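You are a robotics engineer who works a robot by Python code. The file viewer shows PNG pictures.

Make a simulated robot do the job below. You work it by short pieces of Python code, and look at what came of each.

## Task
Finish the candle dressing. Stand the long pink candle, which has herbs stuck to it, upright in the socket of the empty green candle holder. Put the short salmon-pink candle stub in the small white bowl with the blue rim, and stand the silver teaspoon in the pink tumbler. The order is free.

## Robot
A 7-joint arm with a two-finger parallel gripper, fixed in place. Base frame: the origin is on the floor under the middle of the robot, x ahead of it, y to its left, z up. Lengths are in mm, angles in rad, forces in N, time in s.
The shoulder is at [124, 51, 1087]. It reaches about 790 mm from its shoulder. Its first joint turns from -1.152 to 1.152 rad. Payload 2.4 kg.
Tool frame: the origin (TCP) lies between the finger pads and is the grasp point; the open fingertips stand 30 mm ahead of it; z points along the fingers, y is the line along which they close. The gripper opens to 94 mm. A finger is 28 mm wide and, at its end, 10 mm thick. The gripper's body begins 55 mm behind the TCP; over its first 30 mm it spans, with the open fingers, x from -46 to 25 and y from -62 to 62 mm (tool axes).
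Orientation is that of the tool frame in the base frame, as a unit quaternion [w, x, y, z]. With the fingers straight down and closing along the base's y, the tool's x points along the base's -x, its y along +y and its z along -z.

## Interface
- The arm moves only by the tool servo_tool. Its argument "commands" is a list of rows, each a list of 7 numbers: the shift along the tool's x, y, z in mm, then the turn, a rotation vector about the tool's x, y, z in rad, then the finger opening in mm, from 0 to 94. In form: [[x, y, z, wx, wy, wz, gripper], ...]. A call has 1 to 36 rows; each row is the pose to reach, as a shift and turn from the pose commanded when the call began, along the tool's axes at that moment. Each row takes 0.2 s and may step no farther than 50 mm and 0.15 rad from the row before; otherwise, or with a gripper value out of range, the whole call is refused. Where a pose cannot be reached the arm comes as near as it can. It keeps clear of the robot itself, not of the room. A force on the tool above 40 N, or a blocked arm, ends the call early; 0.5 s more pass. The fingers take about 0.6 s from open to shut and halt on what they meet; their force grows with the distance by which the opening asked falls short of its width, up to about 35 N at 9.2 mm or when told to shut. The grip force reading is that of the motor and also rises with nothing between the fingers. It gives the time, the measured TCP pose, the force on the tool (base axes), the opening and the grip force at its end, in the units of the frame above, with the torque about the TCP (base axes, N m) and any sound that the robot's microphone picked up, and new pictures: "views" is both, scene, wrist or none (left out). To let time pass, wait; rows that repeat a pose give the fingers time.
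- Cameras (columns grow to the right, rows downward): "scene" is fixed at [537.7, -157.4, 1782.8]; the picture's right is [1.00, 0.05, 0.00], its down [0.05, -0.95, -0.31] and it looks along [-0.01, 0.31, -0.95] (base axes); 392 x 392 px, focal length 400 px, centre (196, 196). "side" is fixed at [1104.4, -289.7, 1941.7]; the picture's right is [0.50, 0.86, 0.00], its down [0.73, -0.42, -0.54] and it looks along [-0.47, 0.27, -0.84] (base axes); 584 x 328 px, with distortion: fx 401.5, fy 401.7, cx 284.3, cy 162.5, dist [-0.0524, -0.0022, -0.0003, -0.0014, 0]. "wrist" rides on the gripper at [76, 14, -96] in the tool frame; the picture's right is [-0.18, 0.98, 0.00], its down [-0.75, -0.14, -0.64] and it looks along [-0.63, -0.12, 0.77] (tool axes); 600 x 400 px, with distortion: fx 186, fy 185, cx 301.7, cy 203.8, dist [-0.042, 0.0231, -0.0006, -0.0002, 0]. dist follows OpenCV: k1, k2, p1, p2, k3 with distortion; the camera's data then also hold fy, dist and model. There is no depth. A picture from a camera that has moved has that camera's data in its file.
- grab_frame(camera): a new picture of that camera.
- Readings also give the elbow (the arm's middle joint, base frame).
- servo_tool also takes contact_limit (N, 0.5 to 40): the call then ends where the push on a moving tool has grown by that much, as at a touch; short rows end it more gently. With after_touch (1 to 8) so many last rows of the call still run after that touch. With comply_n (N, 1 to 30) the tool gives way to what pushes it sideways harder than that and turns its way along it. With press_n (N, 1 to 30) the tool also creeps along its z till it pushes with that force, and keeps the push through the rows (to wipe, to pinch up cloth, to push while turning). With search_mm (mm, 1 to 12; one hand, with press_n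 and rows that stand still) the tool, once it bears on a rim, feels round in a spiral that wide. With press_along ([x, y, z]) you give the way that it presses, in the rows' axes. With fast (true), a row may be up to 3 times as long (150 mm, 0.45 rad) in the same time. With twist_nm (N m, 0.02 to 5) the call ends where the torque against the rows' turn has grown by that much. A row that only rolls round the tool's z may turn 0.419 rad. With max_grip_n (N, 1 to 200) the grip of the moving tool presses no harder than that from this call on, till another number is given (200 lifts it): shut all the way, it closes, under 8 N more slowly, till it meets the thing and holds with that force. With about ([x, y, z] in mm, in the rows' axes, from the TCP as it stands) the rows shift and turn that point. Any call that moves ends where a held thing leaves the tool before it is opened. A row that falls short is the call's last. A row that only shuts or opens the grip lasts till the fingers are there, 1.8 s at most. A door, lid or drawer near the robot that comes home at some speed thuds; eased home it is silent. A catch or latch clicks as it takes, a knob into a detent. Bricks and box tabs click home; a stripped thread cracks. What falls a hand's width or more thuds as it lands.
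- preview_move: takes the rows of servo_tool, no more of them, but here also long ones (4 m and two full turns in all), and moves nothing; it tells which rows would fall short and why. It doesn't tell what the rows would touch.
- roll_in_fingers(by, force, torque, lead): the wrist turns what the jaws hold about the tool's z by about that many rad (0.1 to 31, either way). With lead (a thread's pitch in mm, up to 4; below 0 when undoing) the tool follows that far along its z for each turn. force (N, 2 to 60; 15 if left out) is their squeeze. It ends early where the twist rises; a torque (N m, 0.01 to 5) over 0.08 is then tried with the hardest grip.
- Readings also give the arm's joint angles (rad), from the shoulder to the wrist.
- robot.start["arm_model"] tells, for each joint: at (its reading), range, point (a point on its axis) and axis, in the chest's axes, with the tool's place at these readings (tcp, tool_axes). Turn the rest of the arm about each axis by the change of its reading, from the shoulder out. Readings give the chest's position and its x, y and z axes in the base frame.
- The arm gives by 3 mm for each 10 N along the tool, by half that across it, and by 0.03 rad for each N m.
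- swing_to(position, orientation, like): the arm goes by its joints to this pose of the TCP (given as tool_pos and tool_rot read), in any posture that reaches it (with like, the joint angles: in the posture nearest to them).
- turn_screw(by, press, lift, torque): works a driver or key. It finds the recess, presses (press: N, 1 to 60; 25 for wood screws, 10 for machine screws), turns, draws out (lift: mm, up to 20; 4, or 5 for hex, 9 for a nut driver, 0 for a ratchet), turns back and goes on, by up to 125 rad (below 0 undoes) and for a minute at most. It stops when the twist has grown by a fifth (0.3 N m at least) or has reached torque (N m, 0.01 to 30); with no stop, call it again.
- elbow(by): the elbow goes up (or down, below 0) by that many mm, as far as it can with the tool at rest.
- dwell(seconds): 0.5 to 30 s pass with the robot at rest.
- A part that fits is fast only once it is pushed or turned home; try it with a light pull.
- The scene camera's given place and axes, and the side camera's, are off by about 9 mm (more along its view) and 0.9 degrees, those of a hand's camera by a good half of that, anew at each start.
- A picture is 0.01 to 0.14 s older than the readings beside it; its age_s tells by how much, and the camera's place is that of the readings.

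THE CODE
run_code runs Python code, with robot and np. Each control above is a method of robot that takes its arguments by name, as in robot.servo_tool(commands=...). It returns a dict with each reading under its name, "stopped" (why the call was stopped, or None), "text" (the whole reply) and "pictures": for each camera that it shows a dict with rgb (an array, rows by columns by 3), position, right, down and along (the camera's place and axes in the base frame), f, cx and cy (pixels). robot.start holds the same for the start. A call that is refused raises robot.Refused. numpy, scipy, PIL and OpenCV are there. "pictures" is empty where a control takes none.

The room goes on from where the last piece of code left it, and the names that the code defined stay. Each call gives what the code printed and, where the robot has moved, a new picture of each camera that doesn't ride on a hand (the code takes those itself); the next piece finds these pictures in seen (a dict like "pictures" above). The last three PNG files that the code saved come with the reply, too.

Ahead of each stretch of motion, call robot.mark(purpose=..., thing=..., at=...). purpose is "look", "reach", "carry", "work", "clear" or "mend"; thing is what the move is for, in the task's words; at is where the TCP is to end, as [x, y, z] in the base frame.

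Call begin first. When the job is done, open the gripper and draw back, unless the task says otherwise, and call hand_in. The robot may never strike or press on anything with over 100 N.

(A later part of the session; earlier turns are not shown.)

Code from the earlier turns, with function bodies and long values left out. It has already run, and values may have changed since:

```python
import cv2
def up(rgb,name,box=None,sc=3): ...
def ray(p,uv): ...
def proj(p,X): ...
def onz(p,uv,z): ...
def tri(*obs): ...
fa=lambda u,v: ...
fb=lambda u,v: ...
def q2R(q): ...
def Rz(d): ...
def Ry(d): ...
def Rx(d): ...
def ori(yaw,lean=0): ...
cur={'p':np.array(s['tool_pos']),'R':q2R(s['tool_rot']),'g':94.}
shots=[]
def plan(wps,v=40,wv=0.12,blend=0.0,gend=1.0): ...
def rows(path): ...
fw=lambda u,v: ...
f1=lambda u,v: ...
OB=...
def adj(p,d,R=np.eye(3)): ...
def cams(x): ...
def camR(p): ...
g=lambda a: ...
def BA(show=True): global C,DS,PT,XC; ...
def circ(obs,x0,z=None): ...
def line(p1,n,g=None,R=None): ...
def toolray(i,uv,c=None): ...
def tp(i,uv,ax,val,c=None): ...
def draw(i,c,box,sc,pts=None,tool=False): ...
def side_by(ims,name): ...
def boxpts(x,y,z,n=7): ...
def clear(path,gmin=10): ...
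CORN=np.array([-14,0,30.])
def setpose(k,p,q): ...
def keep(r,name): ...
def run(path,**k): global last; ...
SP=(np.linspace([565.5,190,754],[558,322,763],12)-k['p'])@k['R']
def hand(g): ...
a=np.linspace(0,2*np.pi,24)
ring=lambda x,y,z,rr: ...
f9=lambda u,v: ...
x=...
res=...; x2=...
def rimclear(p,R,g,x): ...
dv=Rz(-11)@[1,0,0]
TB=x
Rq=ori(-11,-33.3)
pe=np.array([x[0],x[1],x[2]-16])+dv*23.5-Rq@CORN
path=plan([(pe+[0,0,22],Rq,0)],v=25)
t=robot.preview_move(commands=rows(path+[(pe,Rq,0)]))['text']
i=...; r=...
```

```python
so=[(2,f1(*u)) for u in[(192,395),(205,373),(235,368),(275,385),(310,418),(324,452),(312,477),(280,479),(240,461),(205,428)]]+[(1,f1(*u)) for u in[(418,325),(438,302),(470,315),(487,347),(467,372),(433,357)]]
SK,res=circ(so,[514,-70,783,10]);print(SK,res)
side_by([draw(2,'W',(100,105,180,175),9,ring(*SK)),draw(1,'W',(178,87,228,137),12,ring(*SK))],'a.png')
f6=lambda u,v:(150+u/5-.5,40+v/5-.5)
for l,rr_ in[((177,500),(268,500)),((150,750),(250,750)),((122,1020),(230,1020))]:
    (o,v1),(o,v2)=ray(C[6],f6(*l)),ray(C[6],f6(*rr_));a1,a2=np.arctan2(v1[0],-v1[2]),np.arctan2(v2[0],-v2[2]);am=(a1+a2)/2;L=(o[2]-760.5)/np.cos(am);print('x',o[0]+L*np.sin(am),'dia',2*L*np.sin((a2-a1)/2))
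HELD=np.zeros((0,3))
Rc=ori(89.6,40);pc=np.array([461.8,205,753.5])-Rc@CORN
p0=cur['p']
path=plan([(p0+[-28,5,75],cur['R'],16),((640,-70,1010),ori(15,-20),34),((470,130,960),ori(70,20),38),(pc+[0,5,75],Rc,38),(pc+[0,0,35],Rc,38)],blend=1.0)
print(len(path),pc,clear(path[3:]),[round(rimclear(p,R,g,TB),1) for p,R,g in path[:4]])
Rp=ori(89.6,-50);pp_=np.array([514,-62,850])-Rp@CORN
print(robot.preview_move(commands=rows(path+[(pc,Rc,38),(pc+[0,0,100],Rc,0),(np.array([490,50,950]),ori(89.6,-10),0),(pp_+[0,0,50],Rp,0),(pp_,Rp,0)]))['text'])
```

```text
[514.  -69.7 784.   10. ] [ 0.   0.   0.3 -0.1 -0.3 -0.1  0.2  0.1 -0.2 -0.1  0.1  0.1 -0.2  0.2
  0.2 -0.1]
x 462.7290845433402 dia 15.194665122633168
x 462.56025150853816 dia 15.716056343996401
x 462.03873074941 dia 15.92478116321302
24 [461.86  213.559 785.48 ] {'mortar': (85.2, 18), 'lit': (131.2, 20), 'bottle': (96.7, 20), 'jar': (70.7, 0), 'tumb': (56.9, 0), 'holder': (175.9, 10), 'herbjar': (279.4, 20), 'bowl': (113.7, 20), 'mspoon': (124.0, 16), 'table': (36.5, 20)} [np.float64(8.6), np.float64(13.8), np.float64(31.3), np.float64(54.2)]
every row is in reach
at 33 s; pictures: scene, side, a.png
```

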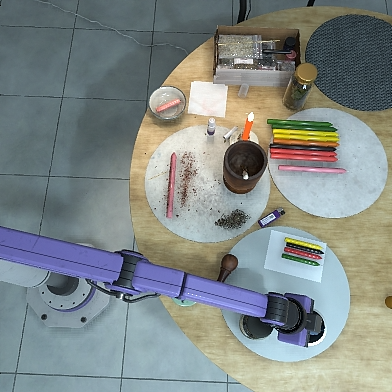

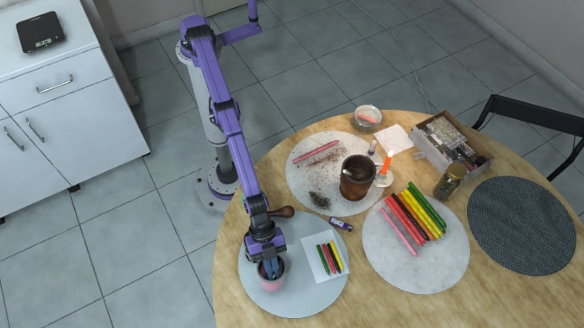

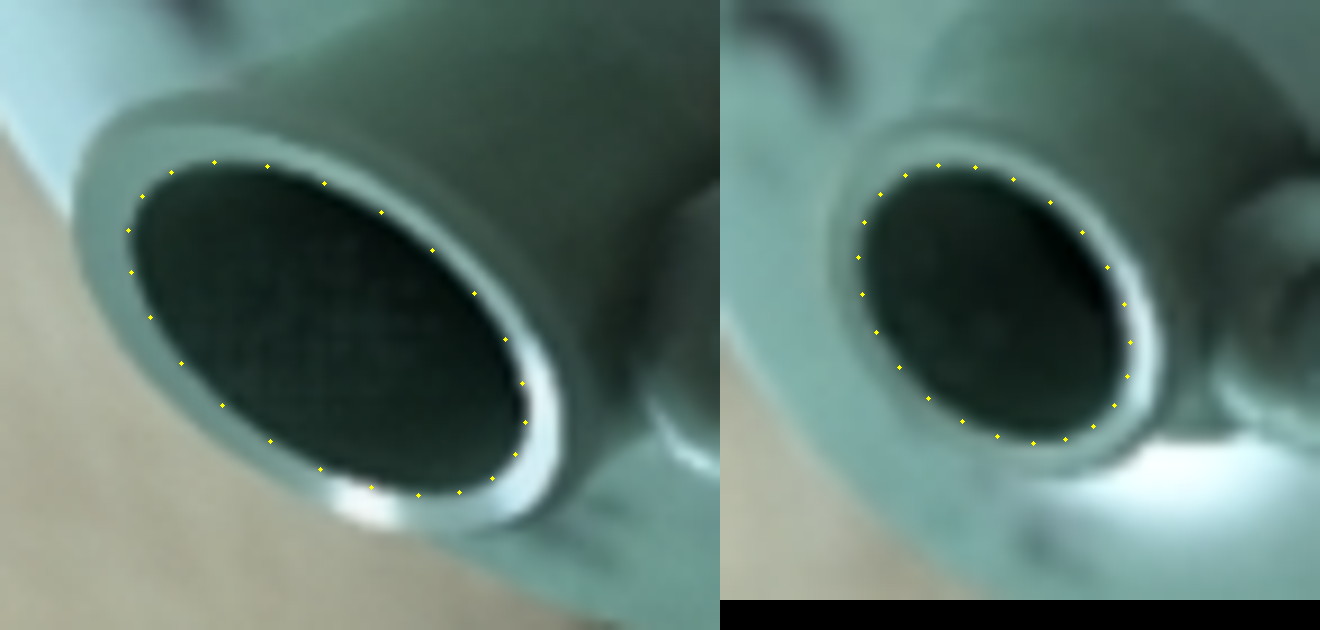

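```python
robot.mark(purpose='clear',thing='silver teaspoon',at=[756,-142,957])
r=run([(cur['p'],cur['R'],16.)])
r=run(plan([(p0+[-28,5,75],cur['R'],16)],v=25))
k=keep(r,'tumb_out');i=len(shots)-1
draw(i,'W',(130,0,470,260),4,ring(*TB)).save('w.png')
```

```text
clock: 33.3
tool_pos: [785.5, -147.6, 882.9]
tool_rot: [0.286, 0.091, 0.953, -0.029]
contact_force: [0.6, 0.4, 0.1]
mean force: [0.16, -0.17, -0.32]
ft_torque: [0.0, 0.0, 0.0]
gripper_width: 16.4
gripper_force: 0.1
joint angles: [0.204, -0.024, 1.532, 0.349, -0.014, 0.677, 0.021]
joints allow a turn about the tool's z of: [2.967, -2.967]
err [ 0.986 -0.191  1.412] [-0.004 -0.002  0.001]
clock: 34.8
tool_pos: [756.9, -141.8, 955.3]
tool_rot: [0.286, 0.091, 0.953, -0.029]
contact_force: [-0.5, -0.4, 0.0]
ft_torque: [0.04, -0.01, 0.03]
gripper_width: 16.4
gripper_force: 0.0
joint angles: [0.23, -0.059, 1.136, 0.899, -0.026, 0.524, 0.038]
joints allow a turn about the tool's z of: [3.142, -3.142]
err [ 0.386  0.609 -1.188] [-0.004 -0.002  0.001]
shot 11 [1.305 0.338 1.18 ]
at 35 s; pictures: scene, side, w.png
```

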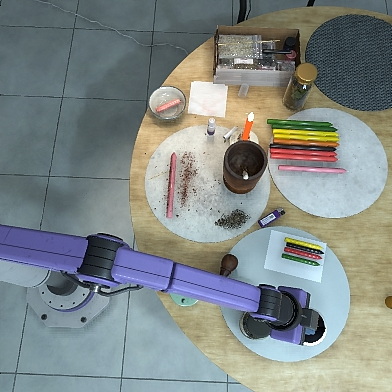

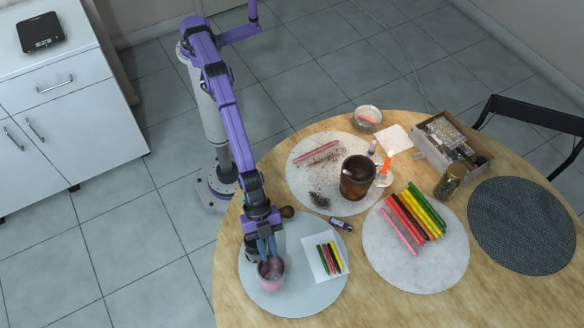

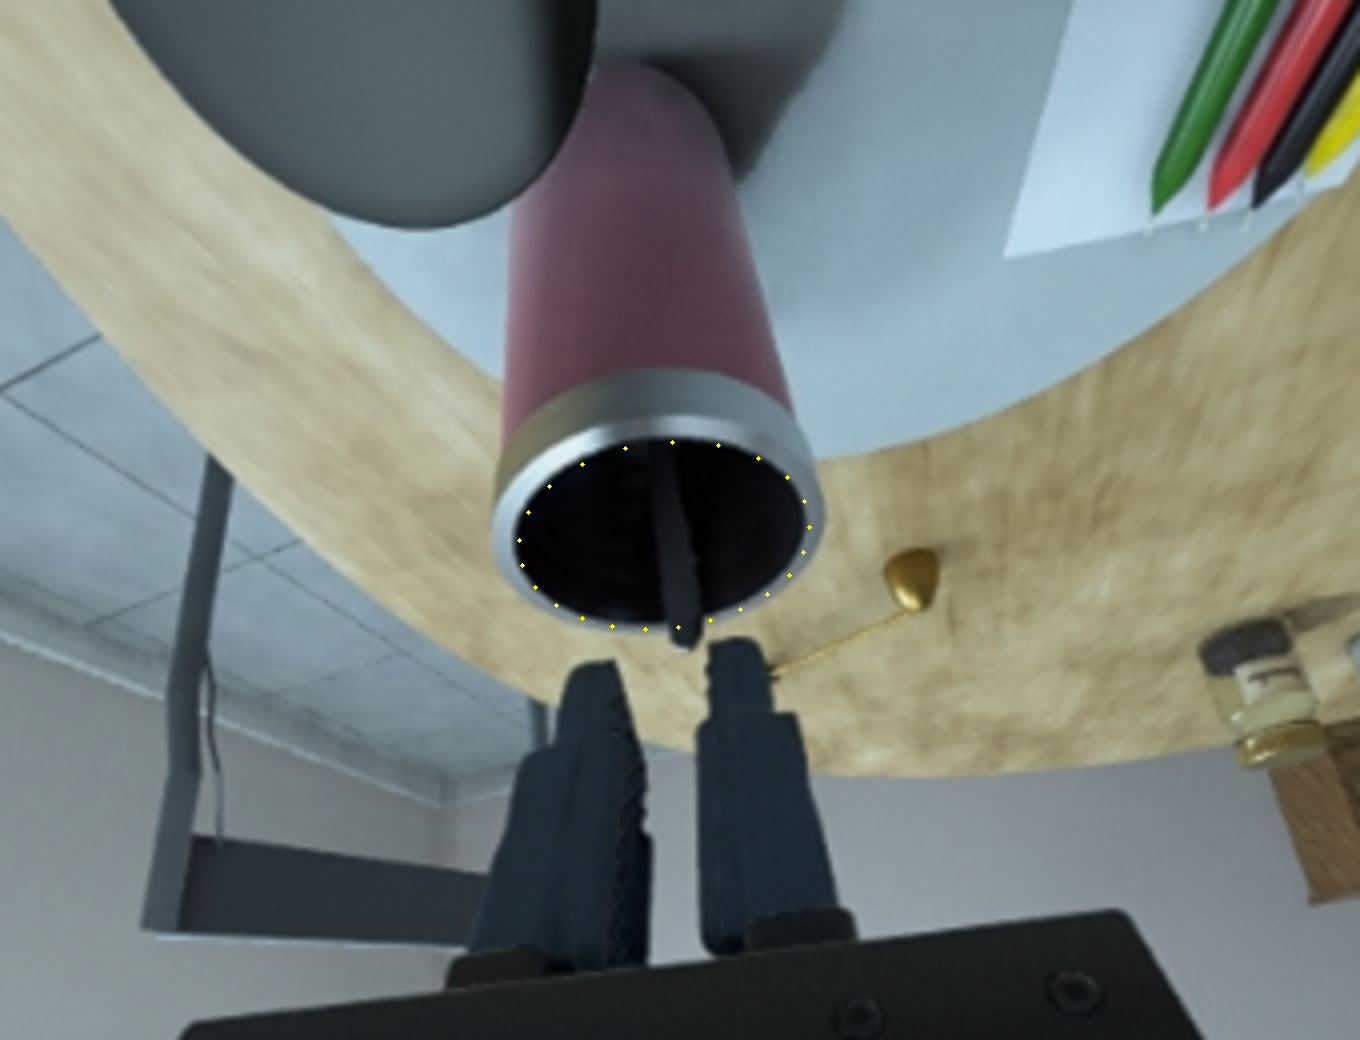

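```python
Rc=ori(89.6,40);pc=np.array([461.9,203,753.5])-Rc@CORN
path=plan([((640,-65,980),ori(18,-20),34),((485,140,920),ori(72,22),36),(pc+[0,0,70],Rc,36),(pc+[0,0,30],Rc,36)],blend=1.0)
print(len(path),clear(path));t=robot.preview_move(commands=rows(path))['text'];print(t)
if t.startswith('every'):
    robot.mark(purpose='reach',thing='long pink candle with herbs',at=[round(float(v)) for v in pc])
    r=run(path)
    k=keep(r,'candle_hover');up(k['wrist']['rgb'],'w.png',(50,0,550,330),3)
```

```text
22 {'mortar': (77.9, 18), 'lit': (130.8, 21), 'bottle': (95.6, 21), 'jar': (67.6, 1), 'tumb': (47.9, 0), 'holder': (146.6, 11), 'herbjar': (278.6, 21), 'bowl': (112.0, 21), 'mspoon': (105.0, 16), 'table': (31.5, 21)}
every row is in reach
clock: 39.6
tool_pos: [464.0, 211.7, 817.5]
tool_rot: [-0.244, -0.663, 0.666, -0.241]
contact_force: [-0.4, -0.1, 0.0]
ft_torque: [-0.01, 0.04, -0.03]
gripper_width: 34.3
gripper_force: 0.1
joint angles: [-0.202, -0.552, 1.283, 1.272, -0.532, 1.169, -0.454]
joints allow a turn about the tool's z of: [3.491, -2.443]
err [2.04  0.141 2.02 ] [-0.002  0.003  0.002]
shot 12 [ 0.35  -0.395 -1.709]
at 40 s; pictures: scene, side, w.png
```

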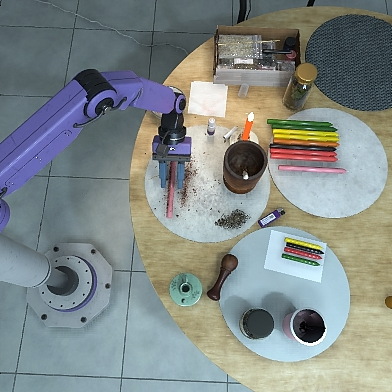

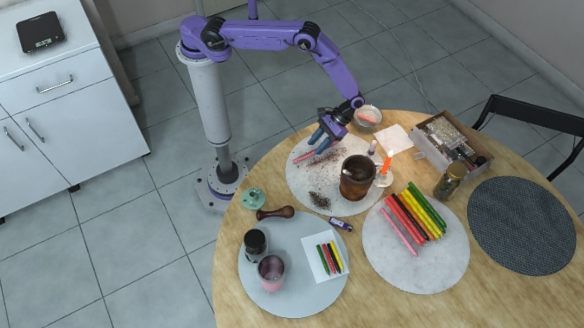

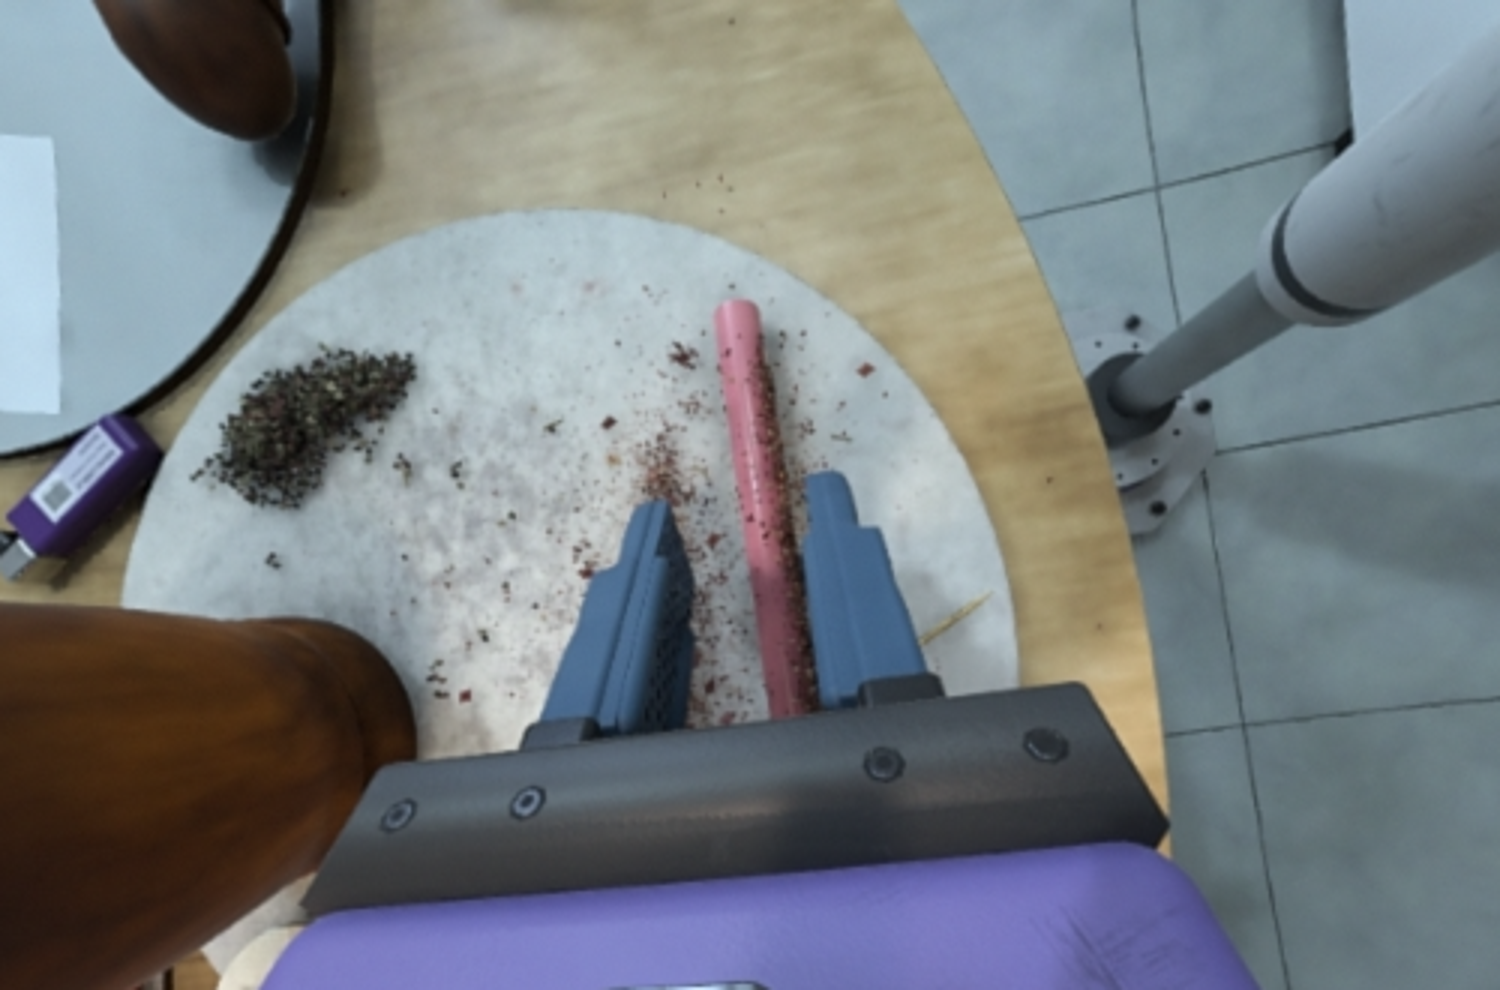

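```python
for n,u in {'crumbB':(682,355),'crumbC':(866,370),'c6':(609,423),'c7':(552,427),'c5':(665,194),'c4':(698,184),'c3':(731,189),'pick':(992,594),'paper1':(60,414),'paper2':(53,137)}.items():OB[n][1][12]=f1(*u)
del OB['neck'],OB['spoontip']
BA(['butt','tip','sock','crumbB','crumbC','c3','c4','c6','paper1','paper2','pick']);print(DS[12])
xs=[onz(C[12],f1(*u),760) for u in[(737,310),(762,500),(790,705)]];print(xs)
dx=np.clip(xs[1][0]+.2-(shots[12]['p'][0]+DS[12][0]),-3,3);print(dx)
pg=pc+[dx,0,-.7]
r=run(plan([(pg,Rc,34)],v=12))
k=keep(r,'candle_grasp');print(k['p']+k['R']@CORN);up(k['wrist']['rgb'],'w.png',(150,40,450,260),5)
```

```text
cost 46.907163852133806 
 [-0.74  -4.598 12.377 -0.001 -0.008 -0.005] [-0.924 -1.955 -2.105  0.002 -0.001  0.006] [ 1.844  2.813 -2.907 -0.003 -0.003  0.   ] 
table [748.278   4.149] [0.581 0.434 0.711 0.002 0.002 0.002 0.944 0.51 ]
butt [460.6 115.3 759.4] {'S': 0.3, 'D': 0.3, 1: 0.0, 2: 0.1}
tip [462.  306.6 759.3] {'S': 0.1, 'D': 0.5, 0: 0.8, 3: 0.6, 4: 1.1, 5: 0.2}
sock [513.6 -70.7 784.2] {'S': 0.1, 'D': 0.3, 0: 0.2, 1: 0.0, 2: 0.1}
crumbB [481.4 122.1 753. ] {'S': 0.3, 'D': 0.1, 1: 0.3, 2: 0.4, 12: 0.6}
crumbC [420.6 139.5 752.7] {'S': 0.2, 'D': 0.2, 1: 0.2, 2: 0.2, 12: 0.2}
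c3 [456.5  63.8 748.5] {1: 0.1, 2: 0.1, 12: 0.1}
c4 [467.7  59.4 748.7] {1: 0.3, 2: 0.1, 12: 0.1}
c6 [511.8 140.3 752.5] {1: 0.1, 2: 0.2, 12: 0.1}
paper1 [735.9  94.6 752.7] {'S': 0.5, 'D': 0.3, 12: 0.1}
paper2 [713.8  -8.3 752.7] {'S': 0.4, 'D': 0.6, 12: 0.3}
pick [391.5 221.5 752.4] {0: 0.9, 1: 0.3, 5: 0.6, 12: 0.6}
[ 0.235  1.092 -0.407  0.002 -0.001  0.   ]
[array([460.035, 114.042, 760.   ]), array([461.363, 178.804, 760.   ]), array([462.368, 247.619, 760.   ])]
-2.6725235985001063
clock: 40.9
tool_pos: [458.8, 211.5, 785.8]
tool_rot: [-0.243, -0.662, 0.666, -0.241]
contact_force: [-0.2, -0.7, 3.7]
ft_torque: [-0.05, -0.05, 0.0]
gripper_width: 34.3
gripper_force: 0.0
joint angles: [-0.215, -0.541, 1.365, 1.23, -0.539, 1.134, -0.429]
joints allow a turn about the tool's z of: [3.316, -2.443]
err [-0.487 -0.059  1.02 ] [-0.001  0.001  0.001]
shot 13 [ 0.471 -0.203 -0.787]
[458.723 202.914 753.827]
at 41 s; pictures: scene, side, w.png
```

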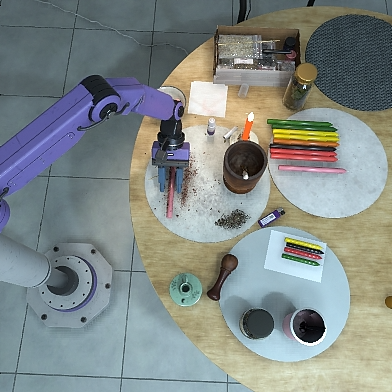

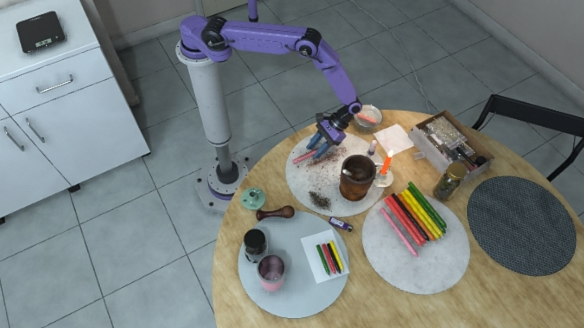

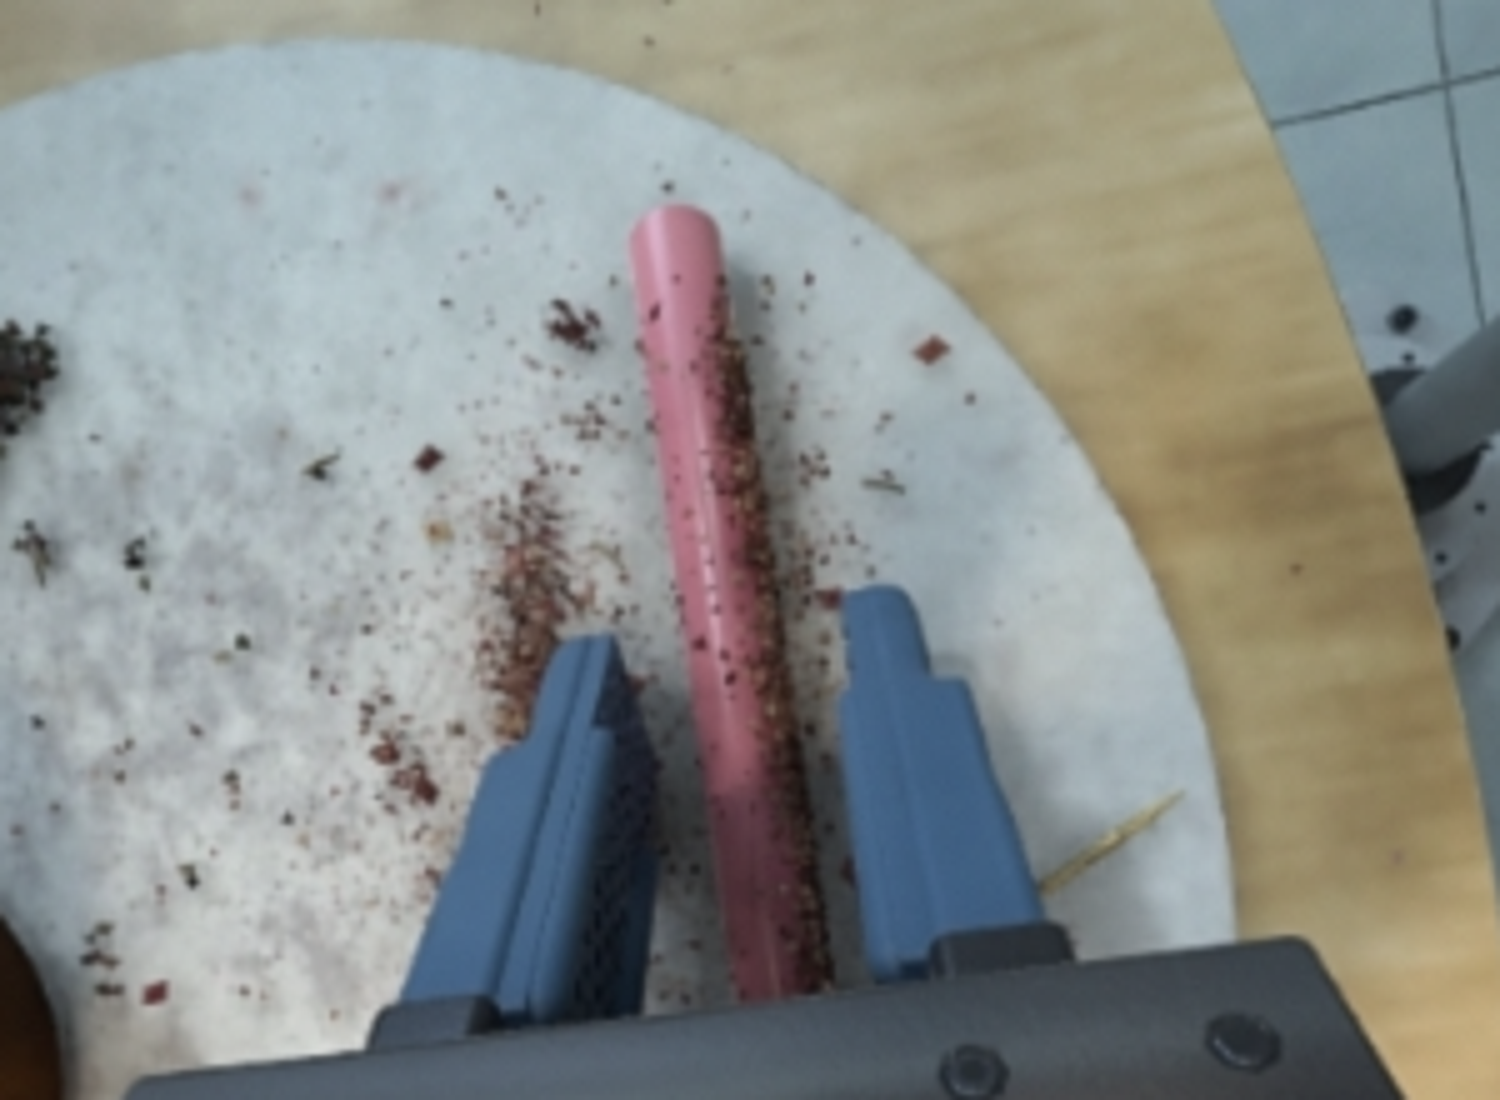

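```python
r=run([(cur['p']+[.5,0,1.4],cur['R'],0.)]*2,max_grip_n=20)
k=keep(r,'candle_closed');iC=len(shots)-1;a1=draw(iC,'W',(240,60,360,250),5)
CA=(np.linspace([k['p'][0]-.6,115,760.5],[k['p'][0]+.7,307,760.5],14)-k['p'])@k['R'];print(CA[[0,-1]]);HELD=CA
Rp=ori(89.6,-50);ph=np.array([513.7,-70.3,800])-Rp@CA[0]
path=plan([(cur['p']+[0,0,70],cur['R'],0),((490,40,935),ori(89.6,-15),0),(ph+[0,0,35],Rp,0),(ph,Rp,0)],blend=1.0)
print(len(path),ph,clear(path),CA[[0,-1]]@Rp.T+ph);t=robot.preview_move(commands=rows(path))['text'];print(t)
if t.startswith('every') and 12<r['gripper_width']<19 and r['gripper_force']>10:
    robot.mark(purpose='carry',thing='long pink candle to the green candle holder',at=[round(float(v)) for v in ph-[0,0,40]])
    r=run(path);k=keep(r,'socket_hover');i=len(shots)-1
    side_by([a1,draw(i,'W',(240,20,360,250),5,ring(*SK))],'w.png')
else:a1.save('w.png')
```

```text
clock: 42.6
tool_pos: [460.0, 211.6, 786.0]
tool_rot: [-0.242, -0.662, 0.666, -0.242]
contact_force: [0.1, -0.3, 0.2]
ft_torque: [0.01, 0.01, -0.03]
gripper_width: 14.9
gripper_force: 16.6
joint angles: [-0.215, -0.539, 1.363, 1.23, -0.539, 1.134, -0.429]
joints allow a turn about the tool's z of: [3.316, -2.443]
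err [ 0.213  0.041 -0.18 ] [-0.001 -0.002  0.002]
shot 14 [ 0.403 -0.091  0.85 ]
[[ 57.54    0.136  81.678]
 [-89.438  -0.143 -41.866]]
18 [513.657 -95.883 896.58 ] {'mortar': (85.4, 3), 'lit': (131.3, 0), 'bottle': (89.4, 0), 'jar': (97.8, 17), 'tumb': (191.2, 17), 'holder': (15.0, 17), 'herbjar': (276.3, 0), 'bowl': (89.5, 0), 'mspoon': (120.2, 5), 'table': (12.2, 0)} [[513.7   -70.3   800.   ]
 [513.978 -70.466 992.004]]
every row is in reach
clock: 46.9
tool_pos: [515.2, -95.3, 895.8]
tool_rot: [0.299, -0.637, 0.645, 0.298]
contact_force: [-0.1, -0.2, -0.4]
ft_torque: [-0.02, 0.0, -0.03]
gripper_width: 14.8
gripper_force: 20.3
joint angles: [0.75, -0.391, 1.089, 1.454, 0.892, 1.178, -2.527]
joints allow a turn about the tool's z of: [5.585, -0.524]
err [ 1.543  0.583 -0.78 ] [-0.001  0.004 -0.004]
shot 15 [ 0.308 -1.181  0.712]
at 47 s; pictures: scene, side, w.png
```

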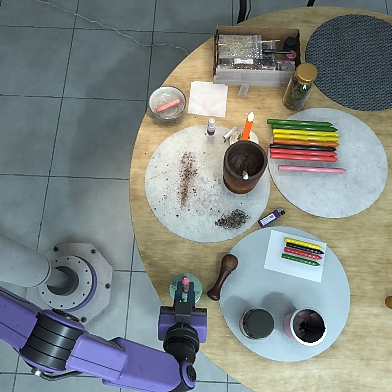

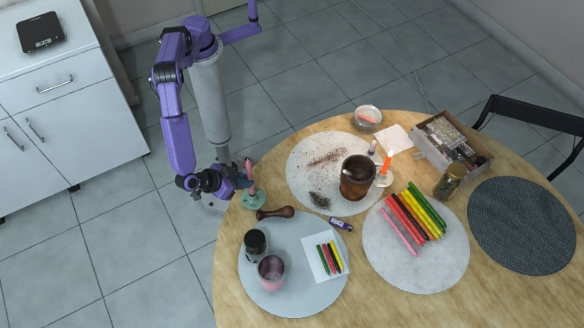

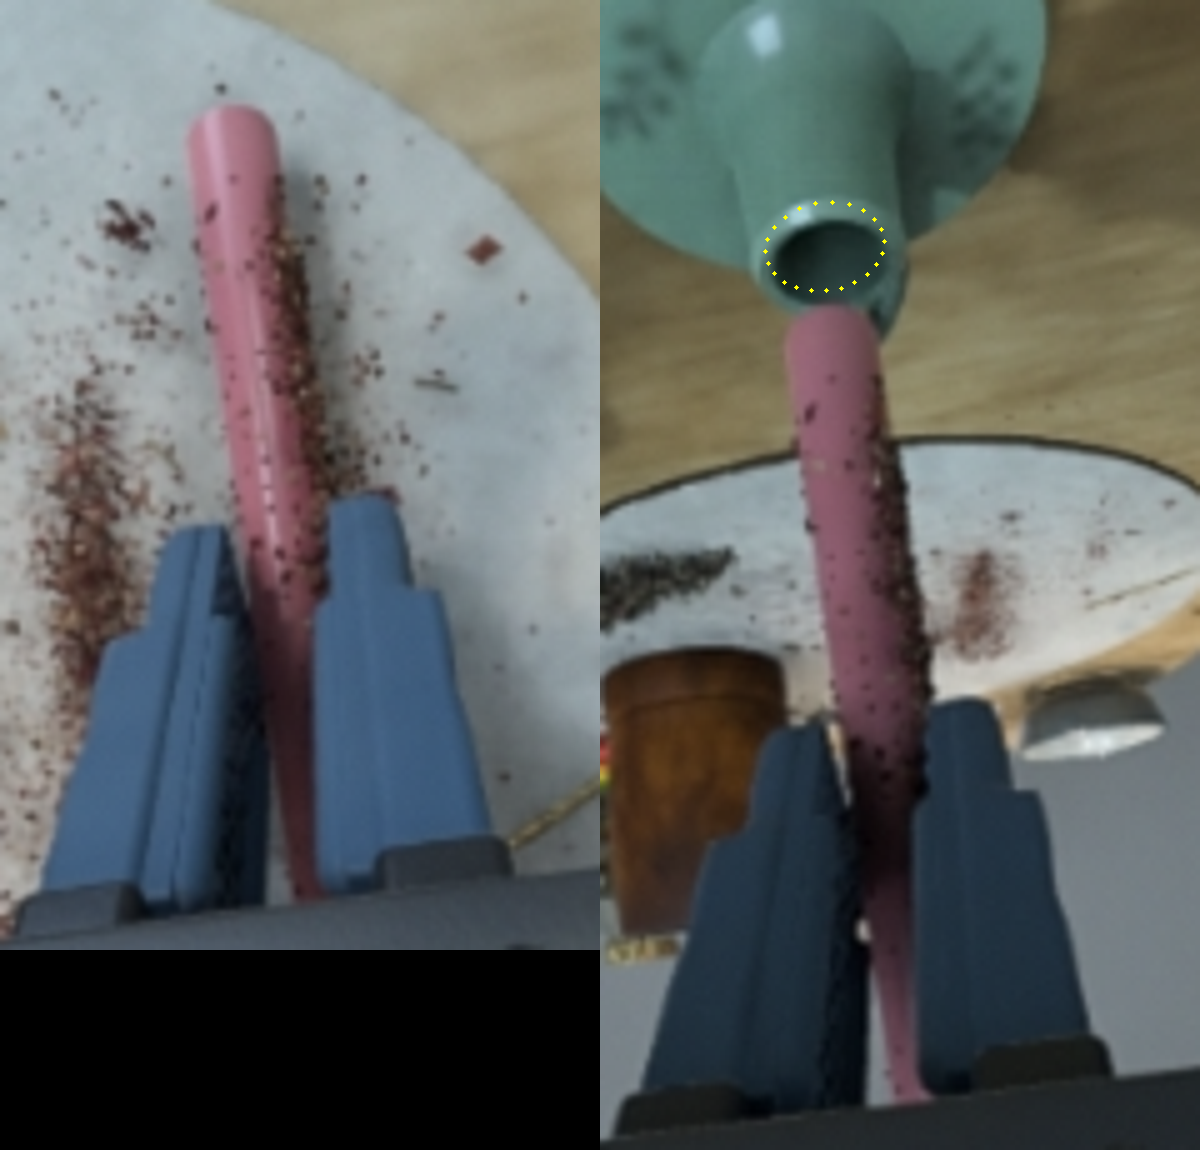

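```python
nm=['crumbB','crumbC','c1','c2','c3','c4','c5','c6','c7','pick','paper1','paper2','crumbA']
draw(15,'W',(130,0,430,190),5,[PT[n] for n in nm]).save('w.png')
print({n:((proj(C[15],PT[n])[0]+.5-[130,0])*5).round() for n in nm})
side_by([draw(15,'W',(260,50,315,105),14),draw(15,'D',(230,150,275,215),14,CA,True)],'a.png')
```

```text
{'crumbB': array([961., 614.]), 'crumbC': array([1121.,  601.]), 'c1': array([1129.,  330.]), 'c2': array([1091.,  363.]), 'c3': array([1037.,  502.]), 'c4': array([1000.,  503.]), 'c5': array([959., 511.]), 'c6': array([885., 647.]), 'c7': array([832., 656.]), 'pick': array([1157.,  665.]), 'paper1': array([287., 721.]), 'paper2': array([ 72., 583.]), 'crumbA': array([1148.,  710.])}
at 47 s; pictures: w.png, a.png
```

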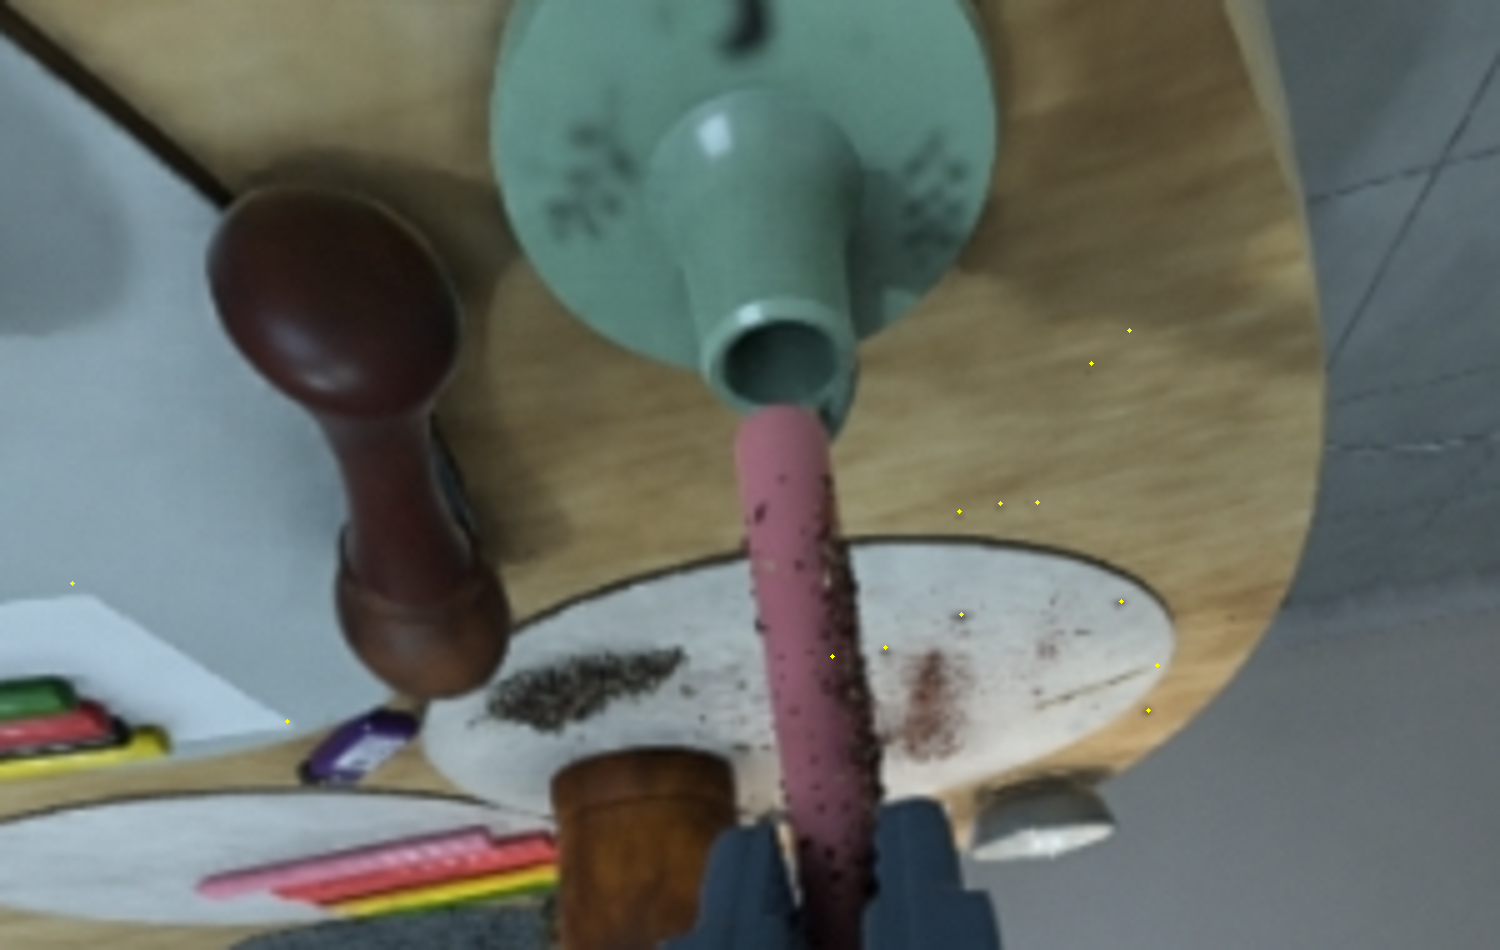

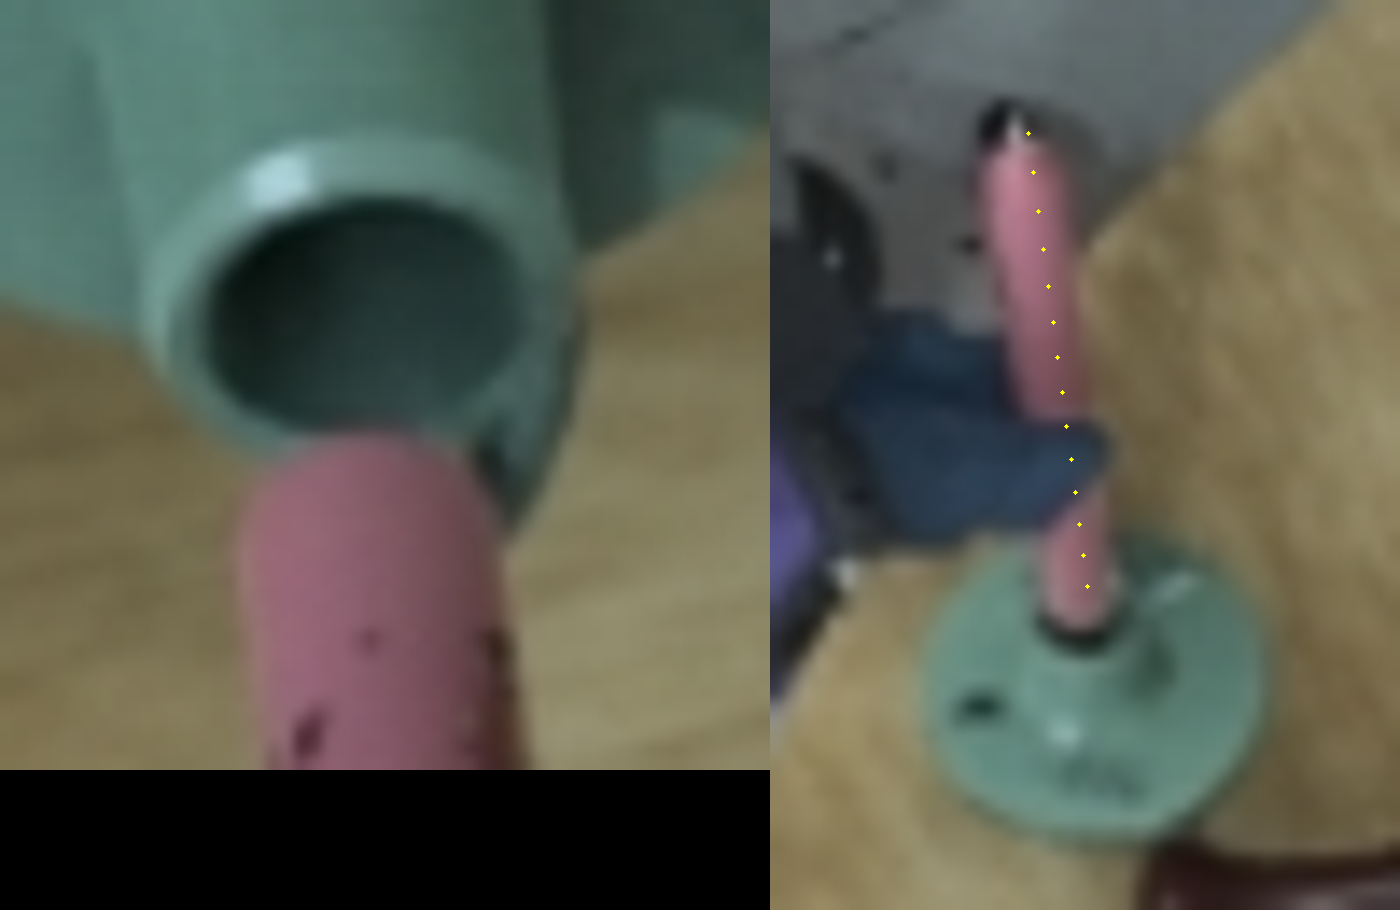

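```python
f15=lambda u,v:(130+u/5-.5,v/5-.5);g15=lambda u,v:(260+u/14-.5,50+v/14-.5)
def blob(i,uv,h=3):
    g=shots[i]['wrist']['rgb'].astype(float)[...,1];u,v=int(round(uv[0])),int(round(uv[1]));P=g[v-h:v+h+1,u-h:u+h+1];W=np.maximum(np.median(P)-P,0);W=np.maximum(W-.4*W.max(),0)
    yy,xx=np.mgrid[-h:h+1,-h:h+1];return (u+(W*xx).sum()/W.sum(),v+(W*yy).sum()/W.sum())
for n in['crumbB','crumbC','c1','c2','c3','c4','c5','crumbA']:
    u=proj(C[15],PT[n])[0];b=blob(15,u);print(n,np.array(b)-u);OB[n][1][15]=b
for n in['paper1','paper2','paper3','paper4']:OB[n]=(None,OB[n][1])
OB['paper2'][1][15]=f15(90,594);OB['paper1'][1][15]=f15(298,729);OB['paper3'][1][10]=f9(1088,351);OB['paper3'][1][11]=f9(1002,258)
s15=[g15(*u) for u in[(207,332),(230,262),(295,215),(375,198),(455,212),(510,255),(527,310),(500,375),(440,418),(290,425),(230,390)]]
e=cv2.fitEllipse(np.array(s15,np.float32));OB['sock'][1][15]=(e[0][0],e[0][1]+.35)
BA(['sock','butt','tip','paper1','paper2','paper3','c1','c3','crumbB']);print(DS[[1,2,15]])
SK,res=circ(so+[(15,u) for u in s15],[514,-70,783,10]);print(SK,res)
k=shots[15];d15=lambda u,v:(230+(u-770)/14-.5,150+v/14-.5)
print('model foot',k['p']+k['R']@CA[0])
# foot centre: wrist ray through the foot centre, side-view plane through the candle axis
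o,v1=ray(C['D'],d15(1077,585));_,v2=ray(C['D'],d15(1028,200));n=np.cross(v1,v2);n/=np.linalg.norm(n)
ow,vw=ray(C[15],g15(369,519));F=ow+vw*((o-ow)@n)/(vw@n);print('foot',F)
o2,v=ray(C['D'],d15(1081,612));n2=np.cross(v,[0,0,1]);ow,vw=ray(C[15],OB['sock'][1][15]);print('socket',ow+vw*((o2-ow)@n2)/(vw@n2),d15(1081,612),OB['sock'][1]['D'])
side_by([draw(14,'D',(238,180,268,212),22,ring(*SK)),draw(15,'D',(238,180,268,212),22,ring(*SK))],'a.png')
```

```text
crumbB [-0.161  0.7  ]
crumbC [ 0.771 -0.46 ]
c1 [ 0.427 -2.181]
c2 [-1.383  1.158]
c3 [-1.463 -2.617]
c4 [ 0.399 -2.522]
c5 [ 0.396 -2.014]
crumbA [-0.106  0.284]
cost 76.12458182213645 
 [-2.315 -4.163  9.46  -0.001 -0.008 -0.007] [-5.409 -1.076 -3.764  0.002 -0.003  0.004] [ 2.011  3.184 -3.187 -0.002 -0.003  0.001] 
table [747.995   4.42 ] [0.562 0.457 0.613 0.002 0.002 0.002 0.76  0.545]
sock [512.7 -69.9 786.5] {'S': 0.2, 'D': 0.3, 0: 0.4, 1: 0.2, 2: 0.3, 15: 0.7}
butt [460.6 115.4 759.3] {'S': 0.4, 'D': 0.5, 1: 0.1, 2: 0.1}
tip [462.1 306.5 759.4] {'S': 0.1, 'D': 0.5, 0: 0.8, 3: 0.6, 4: 1.3, 5: 0.2}
paper1 [733.7  95.5 754.8] {'S': 0.7, 'D': 0.8, 12: 0.1, 15: 0.4}
paper2 [711.8  -6.8 754.5] {'S': 0.4, 'D': 0.7, 12: 0.2, 15: 0.2}
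paper3 [857.4 -39.6 754.9] {'S': 0.9, 'D': 0.7, 9: 0.3, 10: 0.3, 11: 0.4}
c1 [439.1  -3.4 747.4] {1: 0.3, 2: 0.1, 15: 1.0}
c3 [456.5  63.8 748. ] {1: 0.1, 2: 0.1, 12: 0.2, 15: 2.6}
crumbB [481.4 122.2 753.1] {'S': 0.3, 'D': 0.3, 1: 0.4, 2: 0.3, 12: 0.5, 15: 0.8}
[[-0.105 -0.046  0.185  0.     0.001 -0.   ]
 [ 0.232 -1.202  0.259 -0.002 -0.     0.   ]
 [-0.145 -0.113  0.002  0.     0.002 -0.002]]
[513.  -69.7 786.9   9.9] [ 0.1  0.1  0.4  0.1 -0.2 -0.1  0.2 -0.  -0.3 -0.1  0.2  0.1 -0.2  0.2
  0.3  0.  -0.1  0.1  0.1 -0.1 -0.2 -0.3 -0.2  0.   0.1 -0.2 -0.1]
model foot [515.003 -69.816 799.194]
foot [514.531 -71.787 800.06 ]
socket [512.976 -71.12  787.791] (251.71428571428572, 193.21428571428572) (251.75, 193.25)
at 47 s; pictures: a.png
```

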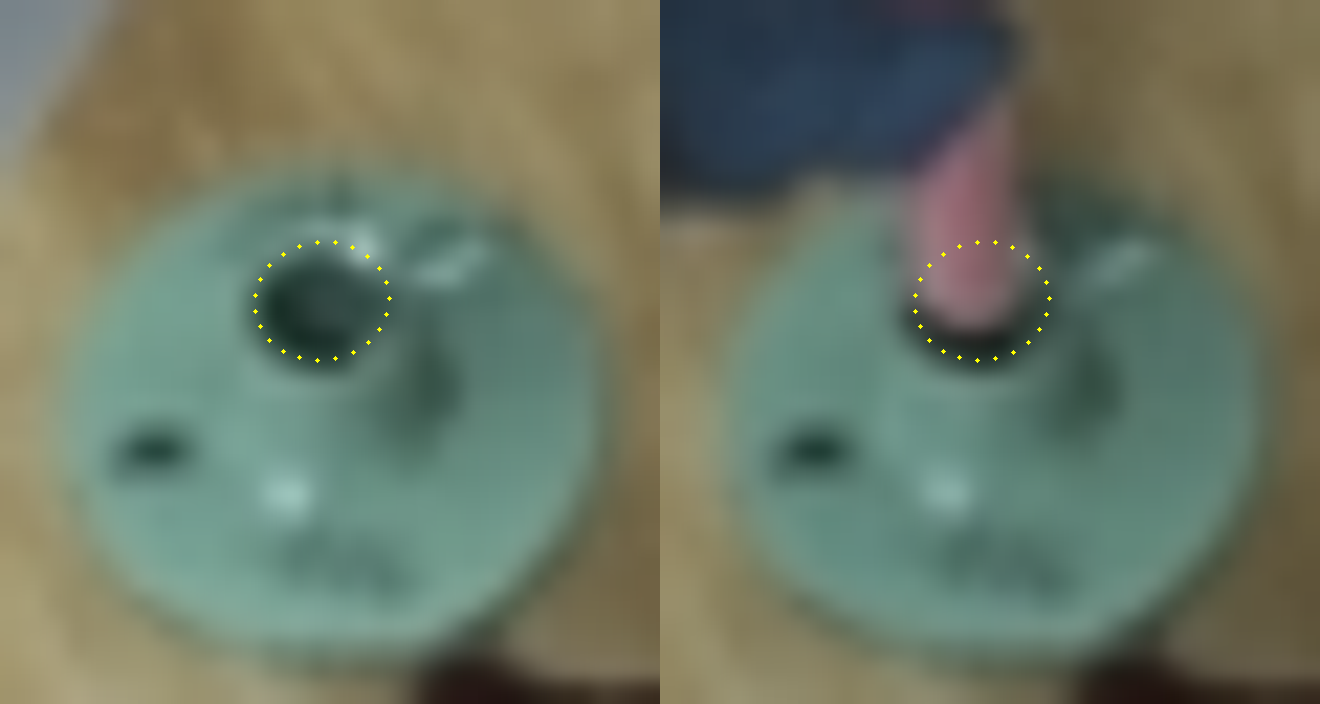

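```python
robot.mark(purpose='carry',thing='long pink candle into the socket of the green holder',at=[513,-95,857])
r=run(line(cur['p']+[-1.3,.4,-10],3))
k=keep(r,'socket_rim');i=len(shots)-1;print('model foot',k['p']+k['R']@CA[0])
side_by([draw(i,'W',(260,50,315,105),13),draw(i,'D',(238,180,268,212),22)],'a.png')
```

```text
clock: 47.8
tool_pos: [513.4, -95.7, 887.7]
tool_rot: [0.299, -0.637, 0.645, 0.298]
contact_force: [-0.4, -0.4, -1.3]
ft_torque: [-0.01, 0.08, 0.0]
gripper_width: 14.8
gripper_force: 20.5
joint angles: [0.749, -0.389, 1.112, 1.45, 0.897, 1.166, -2.543]
joints allow a turn about the tool's z of: [5.585, -0.524]
err [ 1.043 -0.217  1.12 ] [-0.001  0.004 -0.004]
shot 16 [0.508 1.119 0.212]
model foot [513.203 -70.216 791.094]
at 48 s; pictures: scene, side, a.png
```

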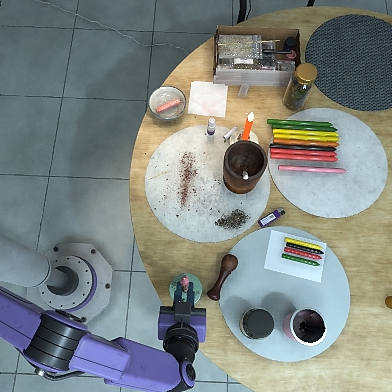

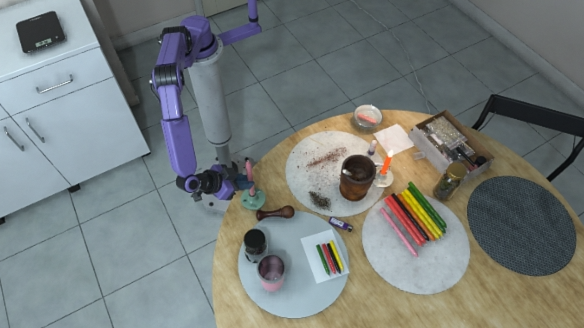

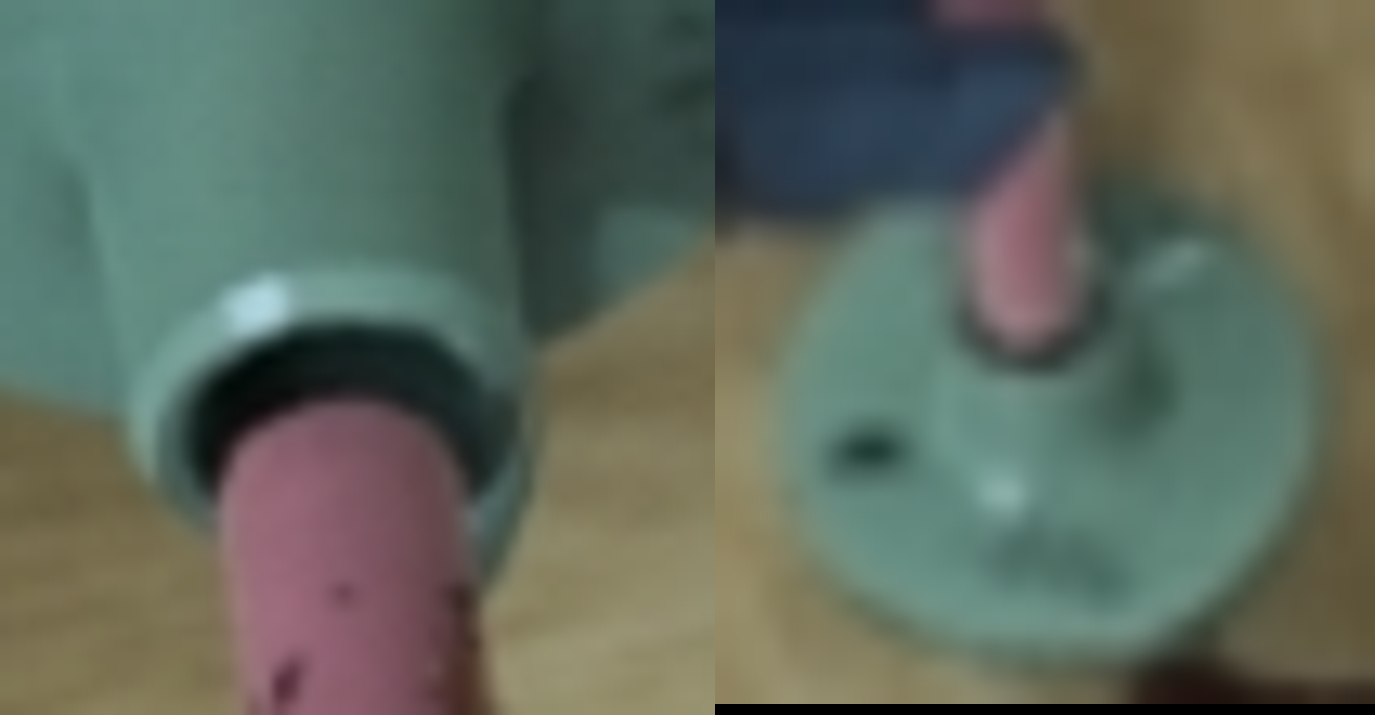

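```python
r=run(line(cur['p']+[-.3,0,-40],14),contact_limit=5)
k=keep(r,'socket_in');i=len(shots)-1;print('model foot',k['p']+k['R']@CA[0])
side_by([draw(i,'W',(230,40,350,220),5),draw(i,'D',(230,150,275,215),14)],'a.png')
```

```text
clock: 50.9
tool_pos: [512.5, -95.1, 855.4]
tool_rot: [0.3, -0.637, 0.645, 0.297]
contact_force: [-0.9, 0.1, 1.7]
ft_torque: [-0.03, -0.02, -0.03]
gripper_width: 14.8
gripper_force: 20.3
joint angles: [0.74, -0.377, 1.199, 1.405, 0.909, 1.14, -2.581]
joints allow a turn about the tool's z of: [5.585, -0.524]
stopped in row 13: the force on the tool changed by as much as was asked; the commanded pose now lies on the row's line, as far along as the tool got
err [ 0.377  0.383 -0.003] [-0.001  0.001 -0.005]
shot 17 [-0.636 -0.3    0.349]
model foot [512.581 -69.617 758.794]
at 51 s; pictures: scene, side, a.png
```

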